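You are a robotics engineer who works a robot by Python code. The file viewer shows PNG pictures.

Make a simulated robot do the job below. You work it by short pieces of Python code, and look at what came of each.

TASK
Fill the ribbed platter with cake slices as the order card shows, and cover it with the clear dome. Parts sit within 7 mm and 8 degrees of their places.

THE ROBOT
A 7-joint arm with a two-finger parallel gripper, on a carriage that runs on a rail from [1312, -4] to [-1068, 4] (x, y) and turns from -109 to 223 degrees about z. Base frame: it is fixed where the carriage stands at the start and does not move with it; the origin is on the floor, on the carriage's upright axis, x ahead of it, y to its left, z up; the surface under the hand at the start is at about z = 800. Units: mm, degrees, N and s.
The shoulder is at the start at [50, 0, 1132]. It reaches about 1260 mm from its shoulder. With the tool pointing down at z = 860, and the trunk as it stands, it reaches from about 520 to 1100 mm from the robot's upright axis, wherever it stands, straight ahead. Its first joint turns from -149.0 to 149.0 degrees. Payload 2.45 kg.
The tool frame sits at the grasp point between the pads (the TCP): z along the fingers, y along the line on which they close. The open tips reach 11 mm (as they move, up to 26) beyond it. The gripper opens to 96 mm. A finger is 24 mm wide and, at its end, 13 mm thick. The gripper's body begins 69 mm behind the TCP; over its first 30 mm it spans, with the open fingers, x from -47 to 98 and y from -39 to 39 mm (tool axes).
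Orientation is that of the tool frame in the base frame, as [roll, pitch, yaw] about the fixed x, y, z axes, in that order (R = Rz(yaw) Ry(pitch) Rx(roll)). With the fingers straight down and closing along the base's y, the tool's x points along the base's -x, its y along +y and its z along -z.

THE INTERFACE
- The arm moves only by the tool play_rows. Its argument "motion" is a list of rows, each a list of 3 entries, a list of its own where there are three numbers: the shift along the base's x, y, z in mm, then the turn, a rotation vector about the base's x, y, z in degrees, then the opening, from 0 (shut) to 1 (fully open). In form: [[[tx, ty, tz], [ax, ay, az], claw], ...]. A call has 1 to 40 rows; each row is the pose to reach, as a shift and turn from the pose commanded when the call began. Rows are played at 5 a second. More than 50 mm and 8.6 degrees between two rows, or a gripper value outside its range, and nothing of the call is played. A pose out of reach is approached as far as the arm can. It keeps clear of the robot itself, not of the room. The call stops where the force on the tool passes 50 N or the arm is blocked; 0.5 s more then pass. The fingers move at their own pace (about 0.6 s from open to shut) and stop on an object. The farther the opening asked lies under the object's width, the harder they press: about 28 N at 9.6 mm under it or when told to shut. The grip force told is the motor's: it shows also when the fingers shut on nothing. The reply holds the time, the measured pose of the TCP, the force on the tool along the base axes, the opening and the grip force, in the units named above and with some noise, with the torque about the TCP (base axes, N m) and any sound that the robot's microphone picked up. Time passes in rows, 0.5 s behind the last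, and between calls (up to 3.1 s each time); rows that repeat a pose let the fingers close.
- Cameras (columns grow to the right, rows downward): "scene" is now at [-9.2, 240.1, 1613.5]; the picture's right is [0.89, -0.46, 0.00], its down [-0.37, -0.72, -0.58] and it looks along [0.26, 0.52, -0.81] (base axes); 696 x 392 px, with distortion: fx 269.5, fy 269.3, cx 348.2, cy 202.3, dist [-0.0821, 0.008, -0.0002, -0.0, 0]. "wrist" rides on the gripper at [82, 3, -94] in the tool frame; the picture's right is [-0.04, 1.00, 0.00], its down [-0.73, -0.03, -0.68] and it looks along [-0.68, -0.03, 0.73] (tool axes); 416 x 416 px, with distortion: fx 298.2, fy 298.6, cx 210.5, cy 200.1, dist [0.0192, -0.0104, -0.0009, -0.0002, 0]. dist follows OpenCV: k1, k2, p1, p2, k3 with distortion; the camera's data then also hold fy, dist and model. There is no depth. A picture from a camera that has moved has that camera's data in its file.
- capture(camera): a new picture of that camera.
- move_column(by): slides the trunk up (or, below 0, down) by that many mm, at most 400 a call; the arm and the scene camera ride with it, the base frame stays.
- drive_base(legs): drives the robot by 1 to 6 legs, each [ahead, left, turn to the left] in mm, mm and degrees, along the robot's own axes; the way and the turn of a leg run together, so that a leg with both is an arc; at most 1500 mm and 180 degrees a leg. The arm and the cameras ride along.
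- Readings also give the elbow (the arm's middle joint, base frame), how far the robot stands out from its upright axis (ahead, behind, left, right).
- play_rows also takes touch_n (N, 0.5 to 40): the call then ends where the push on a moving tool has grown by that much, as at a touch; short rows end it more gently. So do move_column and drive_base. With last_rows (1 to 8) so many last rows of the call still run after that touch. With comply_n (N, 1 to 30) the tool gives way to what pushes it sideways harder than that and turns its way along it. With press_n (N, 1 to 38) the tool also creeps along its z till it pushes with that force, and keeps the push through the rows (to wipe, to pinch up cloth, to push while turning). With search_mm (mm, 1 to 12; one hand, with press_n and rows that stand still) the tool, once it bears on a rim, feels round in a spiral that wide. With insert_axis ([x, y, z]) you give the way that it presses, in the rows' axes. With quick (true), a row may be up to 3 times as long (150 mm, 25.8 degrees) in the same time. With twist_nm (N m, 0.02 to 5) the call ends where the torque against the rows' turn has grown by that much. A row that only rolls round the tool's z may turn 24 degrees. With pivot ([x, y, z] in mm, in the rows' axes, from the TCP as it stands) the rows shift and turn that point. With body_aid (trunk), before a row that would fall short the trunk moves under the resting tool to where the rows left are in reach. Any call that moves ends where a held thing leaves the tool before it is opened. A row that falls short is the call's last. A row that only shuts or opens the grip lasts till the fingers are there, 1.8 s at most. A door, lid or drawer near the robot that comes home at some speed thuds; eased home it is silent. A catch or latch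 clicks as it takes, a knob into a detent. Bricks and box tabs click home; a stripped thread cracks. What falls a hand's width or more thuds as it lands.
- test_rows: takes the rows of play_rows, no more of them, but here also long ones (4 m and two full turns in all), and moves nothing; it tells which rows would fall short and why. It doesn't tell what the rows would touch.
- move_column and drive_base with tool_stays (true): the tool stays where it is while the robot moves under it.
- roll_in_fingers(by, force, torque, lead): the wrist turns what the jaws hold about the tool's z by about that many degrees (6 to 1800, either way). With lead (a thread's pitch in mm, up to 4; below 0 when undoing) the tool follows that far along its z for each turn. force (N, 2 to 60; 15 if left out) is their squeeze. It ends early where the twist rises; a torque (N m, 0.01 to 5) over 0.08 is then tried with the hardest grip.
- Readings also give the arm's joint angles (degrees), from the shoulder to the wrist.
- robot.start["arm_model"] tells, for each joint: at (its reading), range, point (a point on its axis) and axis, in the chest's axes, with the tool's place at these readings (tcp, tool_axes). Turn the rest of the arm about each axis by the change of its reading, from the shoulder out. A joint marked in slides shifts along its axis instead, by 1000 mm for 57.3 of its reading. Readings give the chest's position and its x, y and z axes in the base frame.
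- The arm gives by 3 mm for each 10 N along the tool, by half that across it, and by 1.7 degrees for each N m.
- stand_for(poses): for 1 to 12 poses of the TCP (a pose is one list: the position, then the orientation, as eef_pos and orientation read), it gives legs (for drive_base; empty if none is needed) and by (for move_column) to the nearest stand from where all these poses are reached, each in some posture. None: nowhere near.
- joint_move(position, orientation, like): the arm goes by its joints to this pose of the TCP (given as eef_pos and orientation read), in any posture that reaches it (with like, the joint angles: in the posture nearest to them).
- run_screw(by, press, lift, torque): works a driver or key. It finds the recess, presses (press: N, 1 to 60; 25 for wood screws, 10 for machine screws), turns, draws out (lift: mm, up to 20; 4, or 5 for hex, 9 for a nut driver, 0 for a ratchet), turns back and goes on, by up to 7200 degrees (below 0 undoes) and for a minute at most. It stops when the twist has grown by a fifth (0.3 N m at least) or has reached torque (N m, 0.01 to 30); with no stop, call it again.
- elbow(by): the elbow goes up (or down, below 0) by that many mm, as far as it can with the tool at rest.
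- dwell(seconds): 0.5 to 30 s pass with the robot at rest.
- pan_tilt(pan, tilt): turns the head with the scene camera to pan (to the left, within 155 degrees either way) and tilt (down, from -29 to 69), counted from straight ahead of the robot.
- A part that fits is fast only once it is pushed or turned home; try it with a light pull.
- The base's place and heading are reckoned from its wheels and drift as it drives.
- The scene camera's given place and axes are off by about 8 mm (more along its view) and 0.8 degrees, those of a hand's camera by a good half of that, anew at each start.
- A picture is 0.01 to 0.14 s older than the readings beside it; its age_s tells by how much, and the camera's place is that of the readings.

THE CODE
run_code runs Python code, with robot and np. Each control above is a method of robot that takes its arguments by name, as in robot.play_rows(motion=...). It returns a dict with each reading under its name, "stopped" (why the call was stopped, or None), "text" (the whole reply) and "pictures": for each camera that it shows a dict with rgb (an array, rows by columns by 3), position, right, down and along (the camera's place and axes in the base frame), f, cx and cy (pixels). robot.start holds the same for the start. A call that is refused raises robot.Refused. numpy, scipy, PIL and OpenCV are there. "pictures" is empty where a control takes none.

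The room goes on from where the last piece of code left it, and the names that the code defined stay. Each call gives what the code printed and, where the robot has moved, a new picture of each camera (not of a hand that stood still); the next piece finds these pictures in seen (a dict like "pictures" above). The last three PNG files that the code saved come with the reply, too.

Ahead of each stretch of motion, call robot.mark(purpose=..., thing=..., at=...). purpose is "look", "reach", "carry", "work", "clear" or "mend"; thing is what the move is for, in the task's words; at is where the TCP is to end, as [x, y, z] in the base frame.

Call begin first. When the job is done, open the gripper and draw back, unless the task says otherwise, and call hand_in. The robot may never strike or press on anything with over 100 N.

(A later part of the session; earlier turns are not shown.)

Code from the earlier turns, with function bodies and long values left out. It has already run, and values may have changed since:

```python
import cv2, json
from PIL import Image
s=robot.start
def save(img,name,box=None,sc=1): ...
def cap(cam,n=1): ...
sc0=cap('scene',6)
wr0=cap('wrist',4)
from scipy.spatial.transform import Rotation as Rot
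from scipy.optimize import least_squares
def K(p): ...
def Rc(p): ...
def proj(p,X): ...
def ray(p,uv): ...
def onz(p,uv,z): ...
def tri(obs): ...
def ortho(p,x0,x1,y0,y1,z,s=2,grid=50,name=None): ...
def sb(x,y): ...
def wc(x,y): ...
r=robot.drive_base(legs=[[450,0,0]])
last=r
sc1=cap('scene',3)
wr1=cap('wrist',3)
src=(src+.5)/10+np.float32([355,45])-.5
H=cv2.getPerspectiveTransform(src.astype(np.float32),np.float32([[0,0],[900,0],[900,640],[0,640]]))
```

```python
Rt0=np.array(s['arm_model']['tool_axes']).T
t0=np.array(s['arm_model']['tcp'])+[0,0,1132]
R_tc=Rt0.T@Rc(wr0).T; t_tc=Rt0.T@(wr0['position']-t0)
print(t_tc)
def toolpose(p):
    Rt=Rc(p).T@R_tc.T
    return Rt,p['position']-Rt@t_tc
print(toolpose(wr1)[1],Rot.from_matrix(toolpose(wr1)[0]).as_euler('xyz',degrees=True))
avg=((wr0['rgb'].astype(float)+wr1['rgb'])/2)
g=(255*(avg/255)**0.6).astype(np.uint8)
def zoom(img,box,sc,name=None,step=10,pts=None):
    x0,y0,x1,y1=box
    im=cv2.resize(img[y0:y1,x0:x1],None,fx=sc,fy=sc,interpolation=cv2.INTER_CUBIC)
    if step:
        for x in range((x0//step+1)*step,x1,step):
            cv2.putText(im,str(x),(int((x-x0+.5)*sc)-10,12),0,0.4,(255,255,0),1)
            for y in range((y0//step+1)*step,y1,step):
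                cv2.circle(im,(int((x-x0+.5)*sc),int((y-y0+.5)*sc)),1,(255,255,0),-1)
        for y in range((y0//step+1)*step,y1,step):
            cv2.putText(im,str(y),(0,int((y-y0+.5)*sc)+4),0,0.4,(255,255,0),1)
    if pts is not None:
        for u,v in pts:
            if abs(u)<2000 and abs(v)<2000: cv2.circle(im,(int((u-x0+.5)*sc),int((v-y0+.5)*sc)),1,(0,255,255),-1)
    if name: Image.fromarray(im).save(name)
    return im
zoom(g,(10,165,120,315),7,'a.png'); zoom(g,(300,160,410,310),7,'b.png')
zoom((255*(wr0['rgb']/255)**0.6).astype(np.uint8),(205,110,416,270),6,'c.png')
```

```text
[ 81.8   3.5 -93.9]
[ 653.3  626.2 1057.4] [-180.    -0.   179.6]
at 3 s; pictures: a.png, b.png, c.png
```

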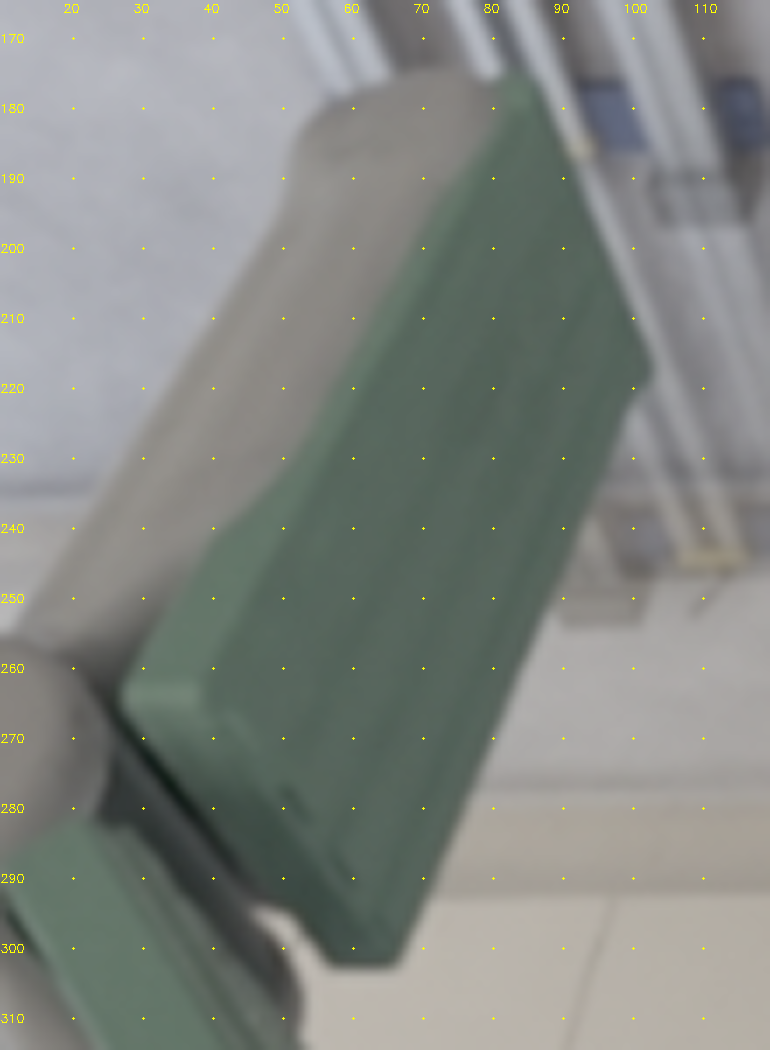

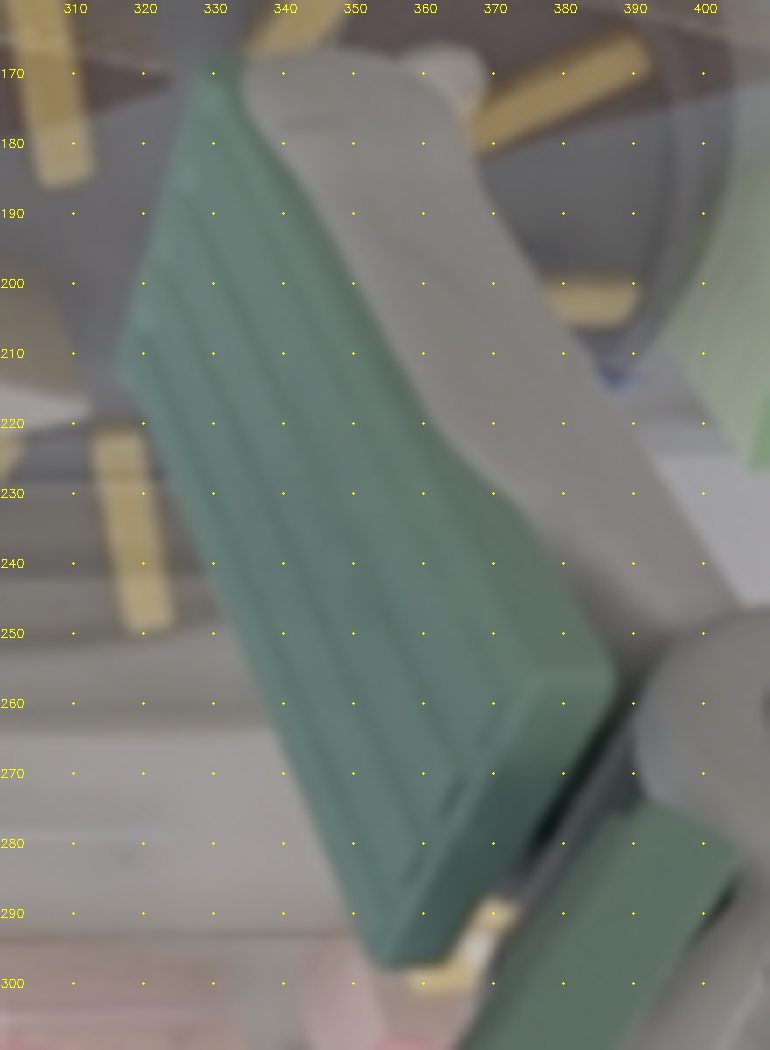

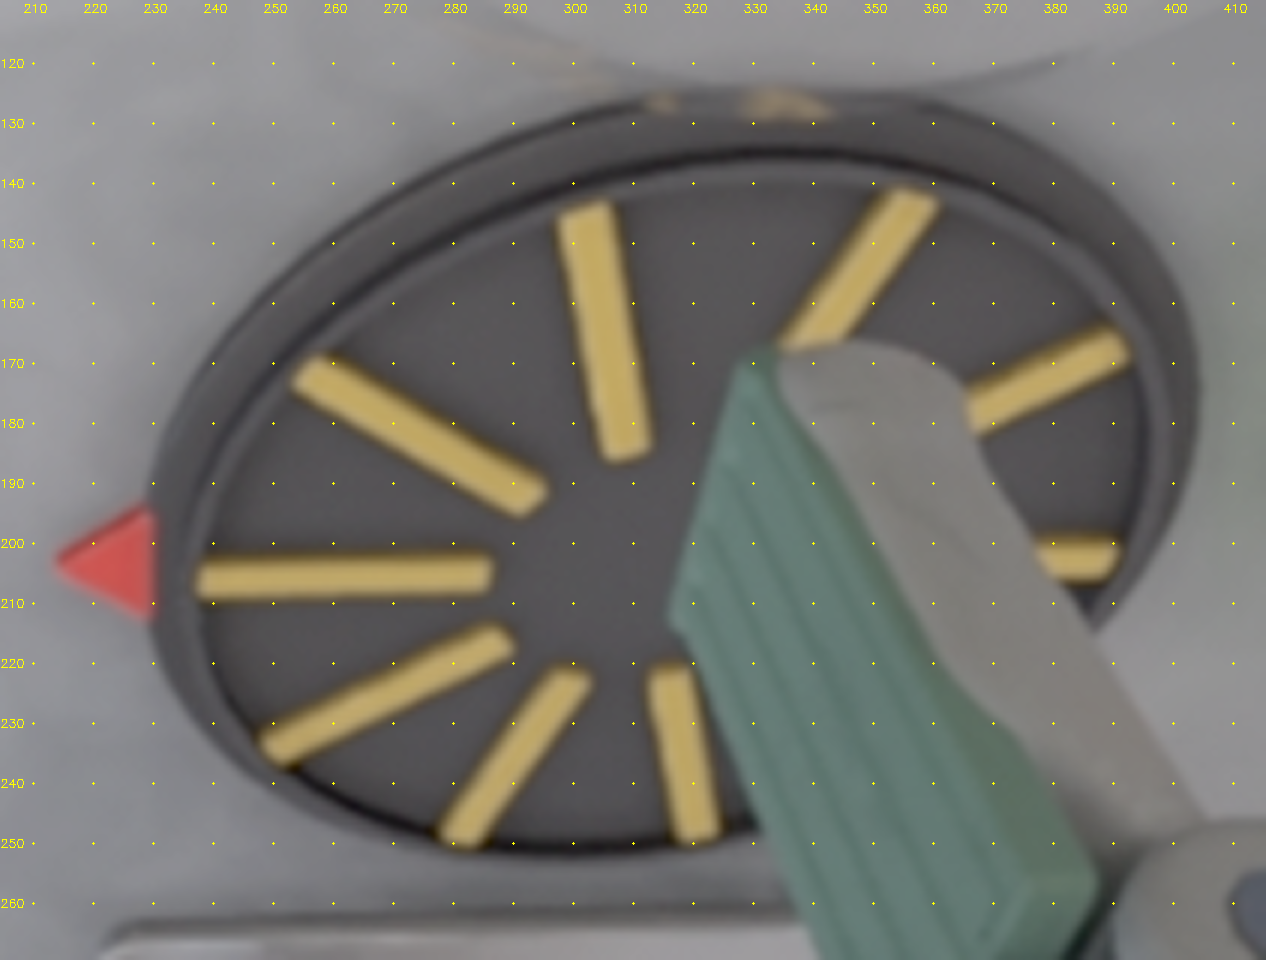

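```python
def camtool(d=np.zeros(6)):
    R=Rot.from_rotvec(np.radians(d[3:])).as_matrix()@R_tc
    p={k:wr0[k] for k in('f','fy','cx','cy','dist')}
    p.update(position=t_tc+d[:3],right=R[:,0],down=R[:,1],along=R[:,2]); return p
FL=np.array([(86.0,176.3),(103,217.5),(38.8,264),(66,302.5)]); FR=np.array([(327.5,169.8),(316.3,212.3),(376.2,256.5),(353.8,297.3)])
def ony(p,uv,y):
    d=ray(p,uv); return p['position']+d*((y-p['position'][1])/d[:,1])[:,None]
print(ony(camtool(),FL,-47.9)); print(ony(camtool(),FR,47.9))
def fres(d):
    a=ony(camtool(d),FL,-47.9); b=ony(camtool(d),FR,47.9); m=(a+b)/2
    return np.r_[(a-b)[:,[0,2]].ravel()/0.8,(m[0,0]+m[1,0])/1.,(m[2,0]+m[3,0])/1.,(m[0,2]-m[1,2])/1.,(m[2,2]-m[3,2])/1.,((m[0,2]+m[1,2])/2-10.5)/1.5]
o=least_squares(lambda d:np.r_[fres(d),d[:3]/3,d[3:]/0.4],np.zeros(6)); print(np.round(o.x,2).tolist())
print(ony(camtool(o.x),FL,-47.9)); print(ony(camtool(o.x),FR,47.9))
dW=o.x
def wcam(p,d=None):
    d=dW if d is None else d
    Rt,t=toolpose(p); c=camtool(d); q=dict(p)
    q.update(position=t+Rt@c['position'],right=Rt@c['right'],down=Rt@c['down'],along=Rt@c['along']); return q
for n,a,b in [('purple dot',(718,82),(634,745)),('yellow',(694,294),(630,795)),('purple tip',(904,75),(718,742))]:
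    print(n,tri([(wcam(wr1),wc(*a)),(wcam(wr0),wc(*b))]))
print(robot.test_rows(motion=[[[-6,91,-120],[0,0,0],1],[[-6,91,-215],[0,0,0],1],[[232,311,-215],[0,0,90],1],[[232,311,-215],[0,0,179],1]])['text'])
```

```text
[[ 11.1 -47.9  -1.7]
 [-12.1 -47.9  -1.7]
 [ 12.7 -47.9 -43.8]
 [ -8.6 -47.9 -44. ]]
[[  7.   47.9   2.9]
 [-16.5  47.9   2. ]
 [ 10.3  47.9 -42.3]
 [-12.1  47.9 -42.4]]
[-0.15, 0.5, 7.29, -0.19, 0.81, -0.12]
[[ 10.9 -47.9   8.5]
 [-12.9 -47.9   8.9]
 [ 12.1 -47.9 -34.5]
 [ -9.6 -47.9 -34.5]]
[[  9.9  47.9   9. ]
 [-13.   47.9   8.4]
 [ 12.3  47.9 -35.1]
 [ -9.6  47.9 -35. ]]
purple dot (array([643.4, 697. , 842.7]), [array([-0.5, -0. ]), array([0.2, 0. ])])
yellow (array([726. , 698.1, 841.2]), [array([0., 0.]), array([-0., -0.])])
purple tip (array([644.5, 762.5, 841.6]), [array([-1.8, -0.1]), array([0.8, 0.3])])
every row is in reach
at 3 s; pictures: scene, wrist
```

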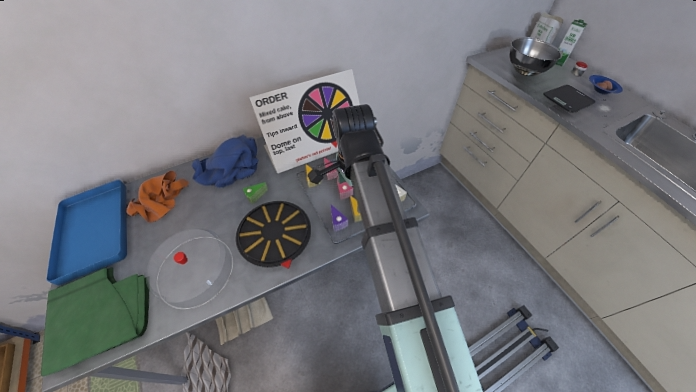

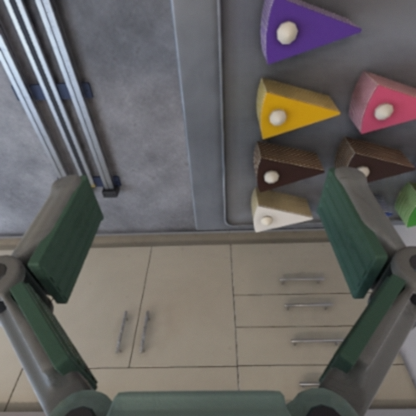

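```python
cmd=np.array([653.0,626.0,1057.4,179.65]); grip=1.0   # x,y,z,yaw as commanded
def path(way,vmax=44,wmax=8.3,blend=35,acc=3):
    W=np.array([cmd]+[np.array(w,float) for w in way]); S=np.array([1,1,1,vmax/wmax])
    pts=[W[0]]
    for i in range(1,len(W)-1):
        a,b,c=W[i-1],W[i],W[i+1]; la=np.linalg.norm((b-a)[:3]); lc=np.linalg.norm((c-b)[:3])
        p0=b+(a-b)*min(blend/max(la,1e-6),.5); p2=b+(c-b)*min(blend/max(lc,1e-6),.5)
        for t in np.linspace(0,1,15): pts.append((1-t)**2*p0+2*t*(1-t)*b+t*t*p2)
    pts.append(W[-1]); pts=np.array(pts); d=np.diff(pts,axis=0)
    ds=np.maximum(np.linalg.norm(d[:,:3],axis=1)/vmax,np.abs(d[:,3])/wmax)+1e-9; cs=np.r_[0,np.cumsum(ds)]
    n=1
    while True:
        v=np.minimum(1,np.minimum(np.arange(n)+.6,np.arange(n)[::-1]+.5)/acc)
        if v.sum()>=cs[-1]: break
        n+=1
    u=np.cumsum(v)/v.sum()*cs[-1]
    return np.stack([np.interp(u,cs,pts[:,k]) for k in range(4)],1)
log=[]
def play(P,G,**kw):
    global cmd,grip,last
    P=np.array(P,float)
    rows=[[[float(x) for x in p[:3]-cmd[:3]],[0,0,float(p[3]-cmd[3])],float(g)] for p,g in zip(P,G)]
    r=robot.play_rows(motion=rows,**kw); last=r
    cmd=P[-1].copy(); grip=G[-1]
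    print(len(rows),'rows; cmd',cmd,'pos',r['eef_pos'],r['orientation'],'F',r['wrist_force'],'M',r['moment'],'w',r['grip_width'],r['grasp_force'],'j7',r['joint angles'][-1],'STOP' if r['stopped'] else '',r['stopped'] or '')
    extra=[l for l in r['text'].split('\n') if l.split(':')[0] not in ('time','eef_pos','orientation','wrist_force','moment','grip_width','grasp_force','joint angles','elbow','trunk travel left (down, up)','robot x, y, heading','stands out','chest position','chest axes','head pan, tilt')]
    if extra: print(extra)
    log.append((cmd.copy(),r['eef_pos'],r['orientation']))
    return r
def go(way,g=None,vmax=44,wmax=8.3,blend=35,acc=3,**kw):
    P=path(way,vmax,wmax,blend,acc)
    return play(P,[grip if g is None else g]*len(P),**kw)
robot.mark(purpose="reach",thing="purple cake slice",at=[647,717,840])
go([[647,717,925,180]])
wr2=cap('wrist',3); sc2=cap('scene',2)
print(toolpose(wr2)[1],Rot.from_matrix(toolpose(wr2)[0]).as_euler('xyz',degrees=True))
save(wr2['rgb'],'b.png',None,2.5)
```

```text
7 rows; cmd [647. 717. 925. 180.] pos [647.2, 716.9, 926.3] [-179.8, 0.0, -179.9] F [-0.3, -0.2, 0.0] M [0.0, -0.01, 0.0] w 95.8 0.1 j7 78.3  
["joints allow a turn about the tool's z of: [90.0, -250.0]"]
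[646.2 718.1 925.8] [-179.8    0.  -179.9]
at 5 s; pictures: scene, wrist, b.png
```

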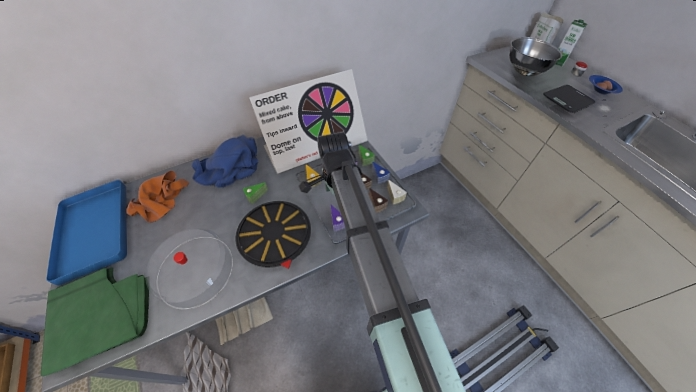

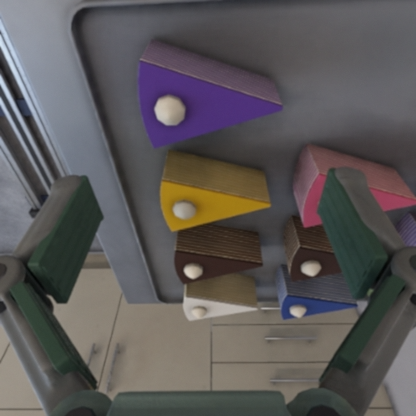

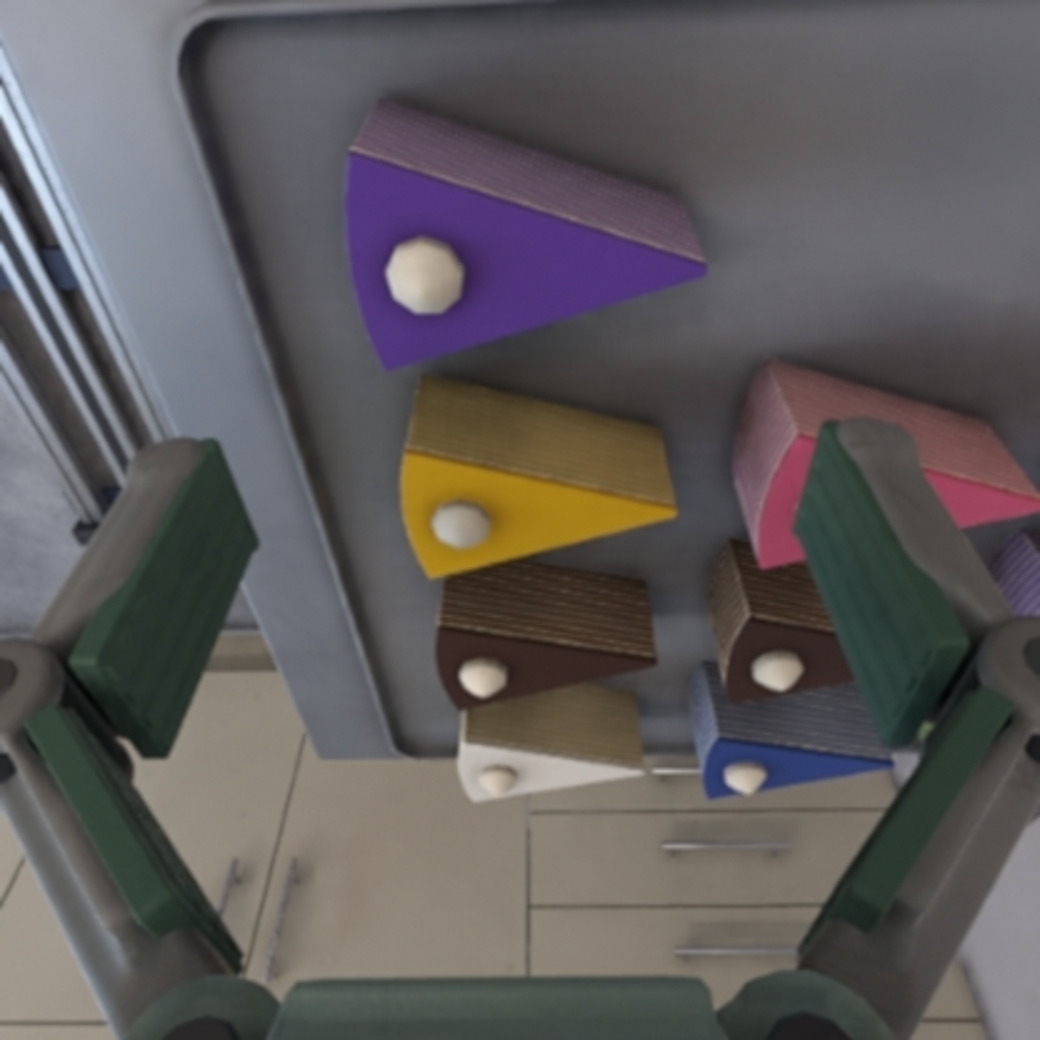

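```python
from scipy.ndimage import map_coordinates, gaussian_filter
from scipy.sparse import lil_matrix
FM=np.zeros((416,416),np.uint8)
for poly in ([(0,255),(12,253),(50,192),(53,182),(70,173),(87,175),(104,218),(67,303),(52,305),(97,390),(115,395),(285,393),(320,385),(352,300),(316,212),(327,168),(350,165),(365,173),(369,187),(405,246),(416,245),(416,416),(0,416)],):
    cv2.fillPoly(FM,[np.array(poly,np.int32)],1)
FM=cv2.dilate(FM,np.ones((11,11),np.uint8))
PAR={}; PRI={}
def addpar(k,v,sig): PAR[k]=np.array(v,float); PRI[k]=(np.array(v,float),np.array(sig,float)*np.ones(len(v)))
addpar('dW',np.zeros(6),[4,4,4,.5,.5,.5]); addpar('fW',[0],[0.002])
addpar('shape',[82,1.3,26.5,3.5,48],[5,1,3,2,8]); addpar('ztray',[854],[10]); addpar('drift',[0,0,0],[4,2,.3])
SL={'P1':(647,717),'Y1':(726,718),'B1':(805,718),'W':(885,718),'K1':(724,827),'B2':(804,827),'U':(885,827),'Y2':(645,937),'K2':(725,937),'P2':(805,937),'G1':(885,937)}
for k,v in SL.items(): addpar(k,[v[0],v[1],90],[20,20,10])
def spose(k,P):
    v=P[k]
    if k.startswith('s'): return v[0],v[1],v[2],P['zplat'][0]
    if k=='G2': return v[0],v[1],v[2],P['zG2'][0]
    return v[0],v[1],v[2],P['ztray'][0]
def slocal(D,sh):
    # D rows: edge, t, level(0 top,1 bottom)
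    L,tw,bw,sag,h=sh; e,t,lv=D[:,0],D[:,1],D[:,2]
    u=np.where(e<2,L/2+t*(-L+sag),np.where(e==2,-L/2+sag*(2*t-1)**2,L/2))
    v=np.where(e==0,tw+t*(bw-tw),np.where(e==1,-tw-t*(bw-tw),np.where(e==2,(2*t-1)*bw,(2*t-1)*tw)))
    return np.stack([u,v,-h*lv],1)
def place(Lc,x,y,a,z):
    c,s_=np.cos(np.radians(a)),np.sin(np.radians(a))
    return np.stack([x+c*Lc[:,0]-s_*Lc[:,1],y+s_*Lc[:,0]+c*Lc[:,1],z+Lc[:,2]],1)
addpar('plat',[435,770,0],[20,20,5]); addpar('rib',[36,112,6,818],[4,4,2,10])
def model(k,D,P):
    if k=='plat':
        r0,r1,w,z=P['rib']; e,t,i=D[:,0],D[:,1],D[:,2]
        u=np.where(e<2,r0+t*(r1-r0),np.where(e==2,r0,r1)); v=np.where(e==0,w,np.where(e==1,-w,(2*t-1)*w))
        return place(np.stack([u,v,0*u],1),P['plat'][0],P['plat'][1],P['plat'][2]+18+36*i,z)
    return place(slocal(D,P['shape']),*spose(k,P))
DS=np.array([(e,t,0) for e in(0,1) for t in np.linspace(.12,.92,9)]+[(2,t,0) for t in np.linspace(.1,.9,8)]+[(3,.5,0)]+[(e,t,1) for e in(0,1) for t in np.linspace(.15,.9,4)]+[(2,t,1) for t in np.linspace(.15,.85,3)])
DP=np.array([(e,t,i) for i in range(10) for e in(0,1) for t in np.linspace(.1,.9,4)]+[(e,.5,i) for i in range(10) for e in(2,3)])
def vcam(v,P):
    p=v['p']
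    if v['cam']=='wrist':
        Rt,t=v['T']; e=P['e'+v['n']]; Rt=Rot.from_rotvec(np.radians(e[3:])).as_matrix()@Rt; t=t+e[:3]
        c=camtool(P['dW']); pos=t+Rt@c['position']; R=Rt@np.array([c['right'],c['down'],c['along']]).T; fs=1+P['fW'][0]
    else:
        d=P['dS']; pos=p['position']+d[:3]; R=Rot.from_rotvec(np.radians(d[3:])).as_matrix()@Rc(p).T; fs=1
    if v.get('old'):
        d=P['drift']; Q=Rot.from_euler('z',d[2],degrees=True).as_matrix(); pos=Q@pos+[d[0],d[1],0]; R=Q@R
    return dict(rgb=p['rgb'],f=p['f']*fs,fy=p['fy']*fs,cx=p['cx'],cy=p['cy'],dist=p['dist'],position=pos,right=R[:,0],down=R[:,1],along=R[:,2])
def hidden(X,C,k,objs):
    out=np.zeros(len(X),bool); L,tw,bw,sag,h=PAR['shape']
    d=C-X; d/=np.linalg.norm(d,axis=1)[:,None]
    S=X[:,None,:]+d[:,None,:]*np.arange(3,150,2.)[None,:,None]
    for o in objs:
        if o=='plat': continue
        x,y,a,z=spose(o,PAR); c,s_=np.cos(np.radians(a)),np.sin(np.radians(a))
        u=(S[...,0]-x)*c+(S[...,1]-y)*s_; v=-(S[...,0]-x)*s_+(S[...,1]-y)*c; w=S[...,2]-z
        m=(np.clip((w+h)/h,0,1)*5-0.3) if o==k else 3.5
        ins=(w<(0 if o==k else 3))&(u<L/2+m)&(u>-L/2+sag*(v/bw)**2-m)&(np.abs(v)<tw+(L/2-u)/(L-sag)*(bw-tw)+m)
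        ins|=((u+L/2-17)**2+v*v+(w-3)**2<12**2)
        out|=ins.any(1)
    return out
VIEWS={}
def addview(n,p,objs,cam='wrist',old=False,mask=None):
    v=dict(n=n,p=p,objs=list(objs),cam=cam,old=old,mask=(FM if cam=='wrist' else np.zeros(p['rgb'].shape[:2],np.uint8)) if mask is None else mask)
    v['im']=np.stack([gaussian_filter(p['rgb'][...,i].astype(float),0.6) for i in range(3)])
    if cam=='wrist': v['T']=toolpose(p); addpar('e'+n,np.zeros(6),[.4,.4,.4,.06,.06,.06])
    VIEWS[n]=v; return v
def match(v,rng):
    c=vcam(v,PAR); v['m']={}; Hh,Ww=v['mask'].shape
    for k in v['objs']:
        D=DP if k=='plat' else DS
        X=model(k,D,PAR); uv=proj(c,X); D2=D.copy(); D2[:,1]+=.01
        tg=proj(c,model(k,D2,PAR))-uv; tg/=np.linalg.norm(tg,axis=1)[:,None]+1e-12; n=np.c_[-tg[:,1],tg[:,0]]
        cc=(X-c['position'])@Rc(c).T
        ok=(cc[:,2]>0)&(np.hypot(cc[:,0],cc[:,1])<1.5*cc[:,2])&(uv[:,0]>4)&(uv[:,0]<Ww-5)&(uv[:,1]>4)&(uv[:,1]<Hh-5)
        ok[ok]&=v['mask'][uv[ok,1].astype(int),uv[ok,0].astype(int)]==0
        if ok.sum()<4: continue
        ok[ok]&=~hidden(X[ok],c['position'],k,v['objs'])
        if ok.sum()<4: continue
        D,uv,n=D[ok],uv[ok],n[ok]; ts=np.arange(-rng-1,rng+1.01,.2)
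        S=uv[:,None,:]+n[:,None,:]*ts[None,:,None]
        pr=np.stack([map_coordinates(v['im'][i],[S[...,1],S[...,0]],order=1,mode='nearest') for i in range(3)],-1)
        gr=gaussian_filter(pr,(0,3,0),order=(0,1,0),mode='nearest')*5
        if k=='plat':
            Dc=D.copy(); Dc[:,1]=np.where(D[:,0]<2,D[:,1],.5); Dc[:,0]=D[:,0].astype(int)^1
            sg=np.sign(((proj(c,model(k,Dc,PAR))-uv)*n).sum(1)); g=(gr[...,0]+gr[...,1])/1.4*sg[:,None]
        else: g=np.linalg.norm(gr,axis=2)
        g[:,:5]=0; g[:,-5:]=0
        j=g.argmax(1); gm=g.max(1); good=(gm>3)&(j>5)&(j<len(ts)-6)
        w=np.ones(len(D)) if k=='plat' else np.where((D[:,2]==1)|(D[:,0]==3),.4,1)
        if good.sum()>3: v['m'][k]=(D[good],(uv+n*ts[j][:,None])[good],n[good],w[good])
def solve(views,keys,verbose=True):
    keys=[k for k in dict.fromkeys(keys)]; idx={}; i=0
    for k in keys: idx[k]=slice(i,i+len(PAR[k])); i+=len(PAR[k])
    def vres(v,P,only=None,c=None):
        c=vcam(v,P) if c is None else c; out={}
        for k,(D,q,n,w) in v['m'].items():
            if only is None or k==only: out[k]=((proj(c,model(k,D,P))-q)*n).sum(1)*w/.7
        return out
    for it in range(5):
        A=np.zeros((i,i)); b=np.zeros(i); st={}
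        for nme in views:
            v=VIEWS[nme]
            if not v['m']: continue
            c0=vcam(v,PAR); r0=vres(v,PAR,c=c0); r=np.concatenate(list(r0.values())); J=np.zeros((len(r),i))
            for k in keys:
                isobj=k in v['m']; iscam=k in(['dW','fW','e'+nme] if v['cam']=='wrist' else ['dS'])+(['drift'] if v['old'] else [])
                if not(isobj or iscam or k in('shape','ztray','zplat','zG2','rib')): continue
                for j in range(len(PAR[k])):
                    P=dict(PAR); P[k]=PAR[k].copy(); P[k][j]+=1e-4
                    r1=dict(r0); r1.update(vres(v,P,k if isobj else None,None if iscam else c0))
                    J[:,idx[k].start+j]=(np.concatenate(list(r1.values()))-r)/1e-4
            w=1/(1+(r/1.0)**2); A+=J.T@(J*w[:,None]); b+=J.T@(r*w); st[nme]=(len(r),round(float(np.median(np.abs(r))*.7),2))
        for k in keys:
            m,sg=PRI[k]; A[idx[k],idx[k]]+=np.diag(1/sg**2); b[idx[k]]+=(PAR[k]-m)/sg**2
        dx=-np.linalg.solve(A,b)
        for k in keys: PAR[k]=PAR[k]+dx[idx[k]]
    if verbose:
        sd=np.sqrt(np.diag(np.linalg.inv(A))); print(st)
        for k in keys:
            if verbose is True or k in verbose: print(k,np.round(PAR[k],2 if k!='fW' else 4).tolist(),'+-',np.round(sd[idx[k]],2).tolist())
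def show(n,name,sc=2.5,box=None):
    v=VIEWS[n]; c=vcam(v,PAR); im=cv2.resize(v['p']['rgb'],None,fx=sc,fy=sc,interpolation=cv2.INTER_CUBIC)
    for k,(D,q,nn,w) in v['m'].items():
        for a,b in zip(proj(c,model(k,D,PAR)),q):
            cv2.circle(im,tuple(((b+.5)*sc).astype(int).tolist()),2,(255,0,0),-1); cv2.circle(im,tuple(((a+.5)*sc).astype(int).tolist()),1,(0,255,255),-1)
    if box: im=im[int(box[1]*sc):int(box[3]*sc),int(box[0]*sc):int(box[2]*sc)]
    Image.fromarray(im).save(name)
for n,a,b in [('purple dot',(718,82),(425,276)),('yellow',(694,294),(461,525)),('purple tip',(904,75),(707,268)),('yel tip',(851,283),(677,513)),('p corner',(672,160),(387,371)),('white tip',(781,546),(644,772))]:
    print(n,tri([(wr1,wc(*a)),(wr2,wc(*b))]))
tray=list(SL)
addview('w0',wr0,tray+['plat'],old=True); addview('w1',wr1,tray); addview('w2',wr2,tray)
print(onz(wr0,[(310.5,204.5),(237.3,206.3),(286.7,205),(390,202.5)],822))
```

```text
purple dot (array([646. , 694.6, 853.4]), [array([-0.6, -1.2]), array([1.1, 1.7])])
yellow (array([727.9, 695. , 853.9]), [array([-0.4, -0.4]), array([0.5, 0.5])])
purple tip (array([649.1, 762.8, 847.1]), [array([-0.6, -0.7]), array([0.9, 1. ])])
yel tip (array([728.1, 762.7, 850.6]), [array([-0.3, -0.2]), array([0.5, 0.3])])
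p corner (array([672.4, 680.9, 852.3]), [array([-0.5, -0.8]), array([0.8, 1.1])])
white tip (array([890. , 762.8, 852.6]), [array([0.1, 0. ]), array([-0.1, -0.1])])
[[437.  772.3 822. ]
 [436.3 661.2 822. ]
 [436.6 736.4 822. ]
 [437.7 890.9 822. ]]
at 5 s; pictures: none, as the robot has not moved
```

```python
for k in tray: PAR[k][:2]+=[1.5,2]
PAR['ztray'][0]=852; PAR['shape'][0]=84; PAR['plat'][:2]=[437,775]; PAR['rib'][:]=[39,114,6,822]
def fit(views,keys,rngs=(5,3,2,1.5),verbose=True):
    for i,rg in enumerate(rngs):
        for n in views: match(VIEWS[n],rg)
        solve(views,keys+['e'+n for n in views if VIEWS[n]['cam']=='wrist'],verbose if i==len(rngs)-1 else False)
fit(['w0','w1','w2'],['dW','shape','ztray','drift','plat','rib']+tray,(5,4,3,2,1.5))
show('w0','a.png',5,(200,110,416,370)); show('w1','b.png',4,(220,0,416,250)); show('w2','c.png',3.5,(120,20,416,340))
print(ony(camtool(PAR['dW']),FL,-47.9)); print(ony(camtool(PAR['dW']),FR,47.9))
```

```text
{'w0': (235, 0.2), 'w1': (169, 0.16), 'w2': (171, 0.18)}
dW [-0.57, -0.81, 0.49, 0.21, 0.41, -0.3] +- [3.44, 3.44, 3.59, 0.13, 0.09, 0.24]
shape [83.61, 1.54, 27.49, 4.11, 40.14] +- [0.67, 0.23, 0.19, 0.29, 0.6]
ztray [852.03] +- [3.67]
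drift [1.96, -1.26, -0.03] +- [2.25, 1.69, 0.12]
plat [434.33, 772.4, 0.01] +- [7.59, 4.63, 0.26]
rib [39.72, 112.82, 5.4, 822.43] +- [1.02, 2.46, 0.21, 7.16]
P1 [644.37, 717.4, 88.71] +- [3.45, 3.47, 0.33]
Y1 [724.49, 717.97, 90.7] +- [3.49, 3.5, 0.41]
B1 [803.01, 719.56, 92.51] +- [3.57, 3.56, 0.58]
W [884.0, 719.64, 90.03] +- [3.69, 3.65, 0.68]
K1 [722.94, 828.01, 89.29] +- [3.54, 3.54, 0.53]
B2 [802.25, 829.39, 91.26] +- [3.62, 3.6, 0.68]
U [880.13, 830.26, 92.65] +- [3.79, 3.68, 1.05]
Y2 [645.0, 937.0, 90.0] +- [20.0, 20.0, 10.0]
K2 [725.0, 937.0, 90.0] +- [20.0, 20.0, 10.0]
P2 [805.0, 937.0, 90.0] +- [20.0, 20.0, 10.0]
G1 [882.53, 939.53, 94.47] +- [4.59, 3.87, 3.15]
ew0 [0.02, -0.05, 0.14, -0.01, -0.06, 0.01] +- [0.4, 0.4, 0.39, 0.06, 0.05, 0.06]
ew1 [-0.43, 0.25, 0.08, 0.02, 0.04, 0.05] +- [0.35, 0.36, 0.38, 0.06, 0.06, 0.05]
ew2 [0.42, -0.21, -0.22, -0.01, 0.03, -0.06] +- [0.35, 0.36, 0.37, 0.06, 0.05, 0.05]
[[ 12.  -47.9  -2.3]
 [-11.1 -47.9  -1.9]
 [ 13.1 -47.9 -43.6]
 [ -8.1 -47.9 -43.6]]
[[  6.   47.9   5.8]
 [-17.5  47.9   4.8]
 [  9.4  47.9 -40.4]
 [-13.1  47.9 -40.5]]
at 5 s; pictures: a.png, b.png, c.png
```

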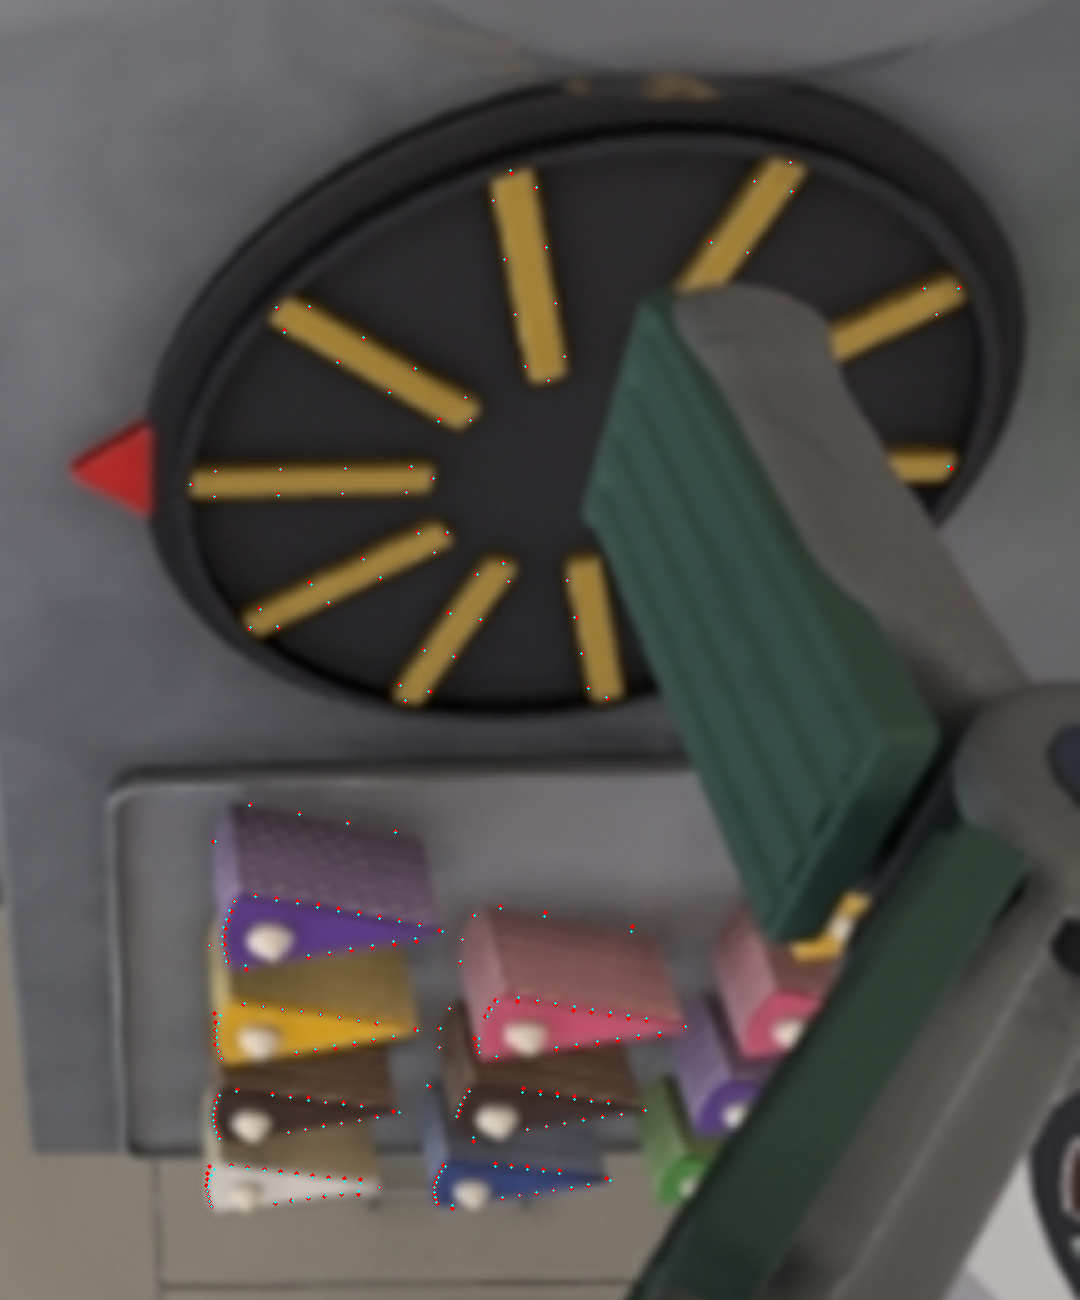

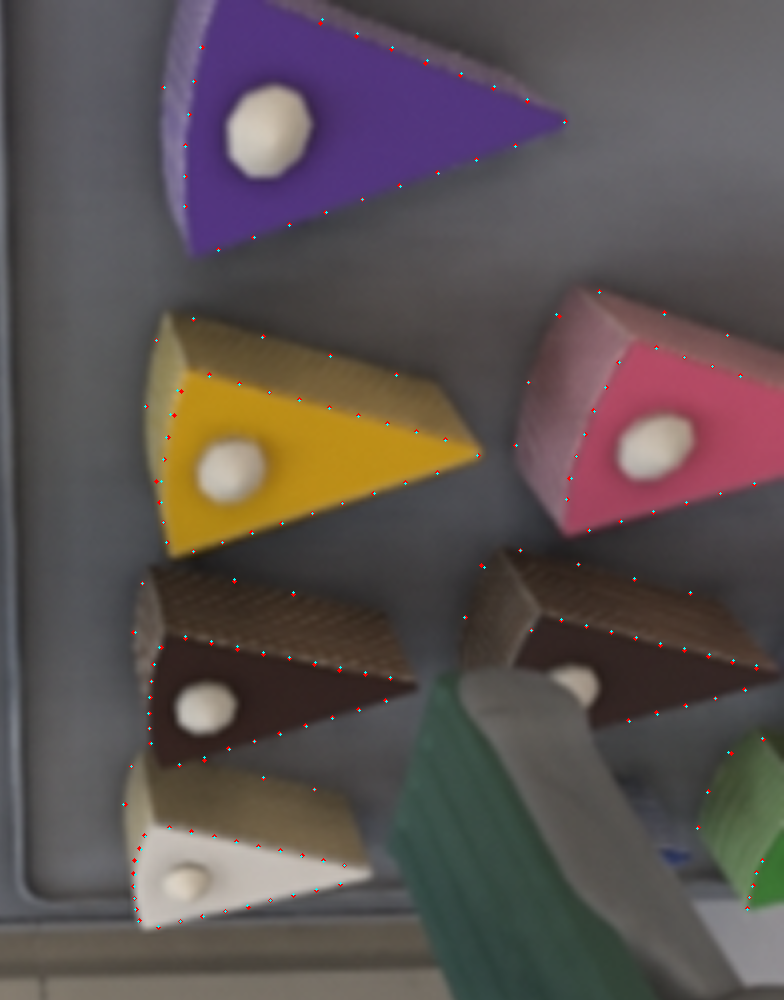

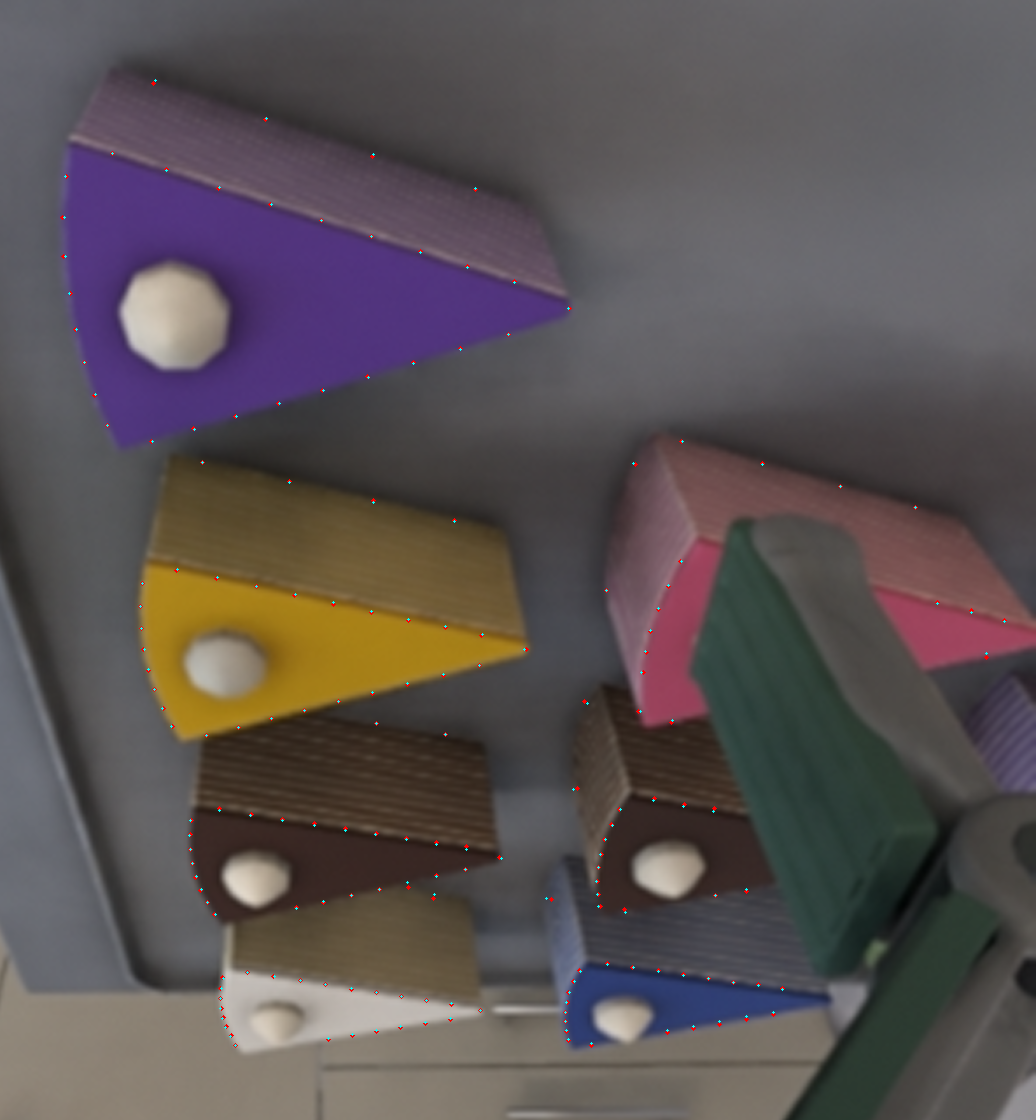

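```python
def solve(views,keys,verbose=True):
    keys=[k for k in dict.fromkeys(keys)]; idx={}; i=0
    for k in keys: idx[k]=slice(i,i+len(PAR[k])); i+=len(PAR[k])
    def vres(v,P,only=None,c=None):
        c=vcam(v,P) if c is None else c; out={}
        for k,(D,q,n,w) in v['m'].items():
            if only is None or k==only: out[k]=((proj(c,model(k,D,P))-q)*n).sum(1)*w/.6
        return out
    for it in range(3):
        A=np.zeros((i,i)); b=np.zeros(i); st={}
        for nme in views:
            v=VIEWS[nme]
            if not v['m']: continue
            c0=vcam(v,PAR); r0=vres(v,PAR,c=c0); r=np.concatenate(list(r0.values())); J=np.zeros((len(r),i))
            for k in keys:
                isobj=k in v['m']; iscam=k in(['dW','fW','e'+nme] if v['cam']=='wrist' else ['dS'])+(['drift'] if v['old'] else [])
                if not(isobj or iscam or k in('shape','ztray','zplat','zG2','rib')): continue
                for j in range(len(PAR[k])):
                    P=dict(PAR); P[k]=PAR[k].copy(); P[k][j]+=1e-4
                    r1=dict(r0); r1.update(vres(v,P,k if isobj else None,None if iscam else c0))
                    J[:,idx[k].start+j]=(np.concatenate(list(r1.values()))-r)/1e-4
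            w=1/(1+(r/1.0)**2); A+=J.T@(J*w[:,None]); b+=J.T@(r*w); st[nme]=(len(r),round(float(np.median(np.abs(r))*.6),2))
        for k in keys:
            m,sg=PRI[k]; A[idx[k],idx[k]]+=np.diag(1/sg**2); b[idx[k]]+=(PAR[k]-m)/sg**2
        if 'dW' in keys:
            d=PAR['dW']; r=fres(d)*FW; J=np.stack([(fres(d+1e-3*e)*FW-r)/1e-3 for e in np.eye(6)],1)
            A[idx['dW'],idx['dW']]+=J.T@J; b[idx['dW']]+=J.T@r
        dx=-np.linalg.solve(A,b)
        for k in keys: PAR[k]=PAR[k]+dx[idx[k]]
    if verbose:
        sd=np.sqrt(np.diag(np.linalg.inv(A))); print(st)
        for k in keys:
            if verbose is True or k in verbose: print(k,np.round(PAR[k],2 if k!='fW' else 4).tolist(),'+-',np.round(sd[idx[k]],2).tolist())
FW=1.
fit(['w0','w1','w2'],['dW','shape','ztray','drift','plat','rib']+tray,(2,1.5),verbose=['dW','shape','ztray','P1','plat','rib','ew2'])
print(ony(camtool(PAR['dW']),FL,-47.9)); print(ony(camtool(PAR['dW']),FR,47.9))
```

```text
{'w0': (235, 0.24), 'w1': (170, 0.17), 'w2': (169, 0.13)}
dW [0.25, 0.87, 8.25, 0.06, 0.47, -0.13] +- [0.37, 0.38, 1.39, 0.1, 0.08, 0.18]
shape [83.53, 1.55, 27.45, 4.13, 40.21] +- [0.6, 0.2, 0.17, 0.25, 0.53]
ztray [844.35] +- [1.66]
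plat [430.36, 773.27, -0.15] +- [6.79, 3.11, 0.21]
rib [39.24, 111.54, 5.33, 818.43] +- [0.96, 2.39, 0.19, 6.93]
P1 [643.35, 719.39, 88.48] +- [0.61, 0.5, 0.27]
ew2 [0.45, -0.09, -0.14, -0.01, 0.02, -0.06] +- [0.34, 0.35, 0.37, 0.06, 0.05, 0.05]
[[ 10.7 -47.9   8.8]
 [-13.  -47.9   9.1]
 [ 11.9 -47.9 -34. ]
 [ -9.8 -47.9 -34.1]]
[[  9.7  47.9   9.7]
 [-13.1  47.9   9. ]
 [ 12.7  47.9 -34.6]
 [ -9.1  47.9 -34.6]]
at 5 s; pictures: none, as the robot has not moved
```

```python
robot.mark(purpose="reach",thing="purple cake slice",at=[643.6,718.8,833])
go([[643.6,718.8,880,178.4],[643.6,718.8,833,178.4]],vmax=25,acc=2,blend=15)
wr3=cap('wrist',2)
def tp(p):
    Rt,t=toolpose(p); return np.round(t,1).tolist(),np.round(Rot.from_matrix(Rt).as_euler('xyz',degrees=True),2).tolist()
print(tp(wr3))
addview('w3',wr3,tray)
fit(['w0','w1','w2','w3'],['dW','shape','ztray','drift','plat','rib']+tray,(4,2,1.5),verbose=['dW','shape','ztray','P1','ew3'])
show('w3','a.png')
```

```text
6 rows; cmd [643.6 718.8 833.  178.4] pos [642.8, 723.1, 847.4] [176.9, 0.1, 178.5] F [1.1, 10.7, 35.7] M [1.53, -0.02, 0.02] w 94.9 0.0 j7 80.1  
["joints allow a turn about the tool's z of: [90.0, -250.0]"]
([644.2, 723.4, 848.4], [176.95, -0.02, 178.51])
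{'w0': (234, 0.15), 'w1': (169, 0.15), 'w2': (172, 0.21), 'w3': (90, 0.23)}
dW [0.46, 1.14, 8.73, 0.16, 0.31, -0.07] +- [0.36, 0.36, 1.37, 0.09, 0.07, 0.18]
shape [83.44, 1.56, 27.43, 4.09, 40.02] +- [0.47, 0.17, 0.14, 0.21, 0.47]
ztray [844.64] +- [1.49]
P1 [644.02, 718.89, 88.48] +- [0.52, 0.38, 0.26]
ew3 [-0.72, 0.39, 0.0, -0.0, -0.05, 0.03] +- [0.32, 0.3, 0.34, 0.06, 0.05, 0.05]
at 6 s; pictures: scene, wrist, a.png
```

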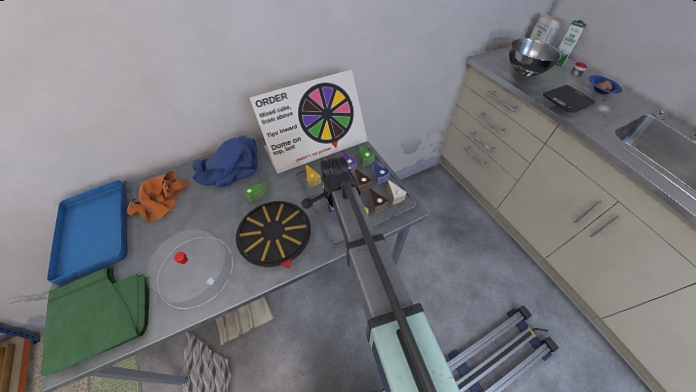

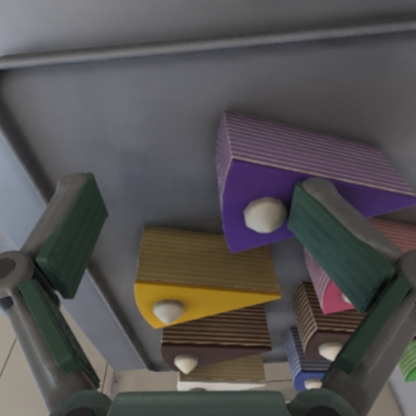

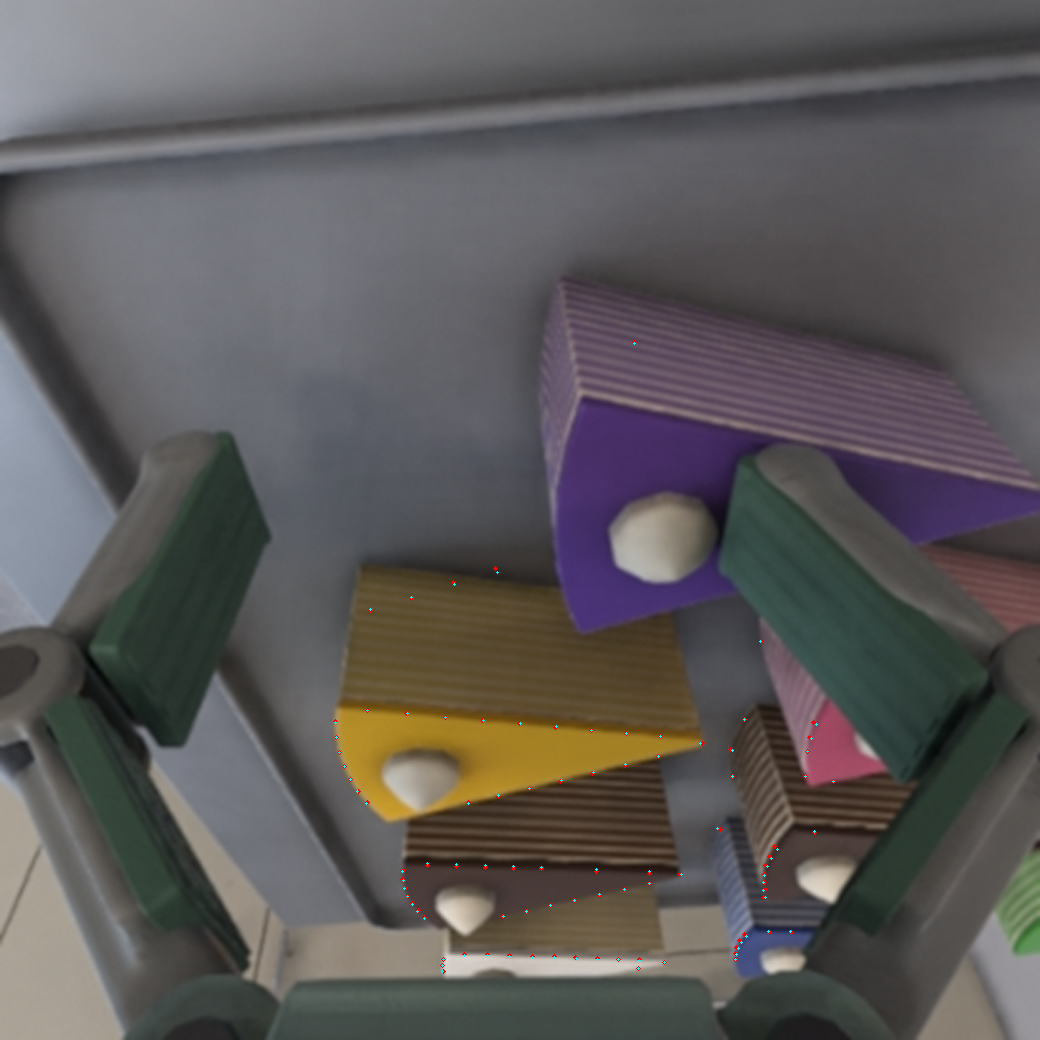

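```python
del VIEWS['w3']
robot.mark(purpose="mend",thing="purple cake slice",at=[644,760,885])
go([[643.6,719,882,178.4],[644,760,885,178.4]],vmax=25,acc=2,blend=10)
wr4=cap('wrist',2); print(tp(wr4))
save(wr4['rgb'],'a.png',None,2.5)
```

```text
6 rows; cmd [644.  760.  885.  178.4] pos [643.1, 759.6, 885.5] [-179.8, 0.0, 178.5] F [0.4, 0.2, 0.0] M [0.02, -0.01, 0.0] w 95.8 0.0 j7 80.8  
["joints allow a turn about the tool's z of: [90.0, -250.0]"]
([644.6, 759.4, 885.7], [-179.72, 0.06, 178.5])
at 8 s; pictures: scene, wrist, a.png
```

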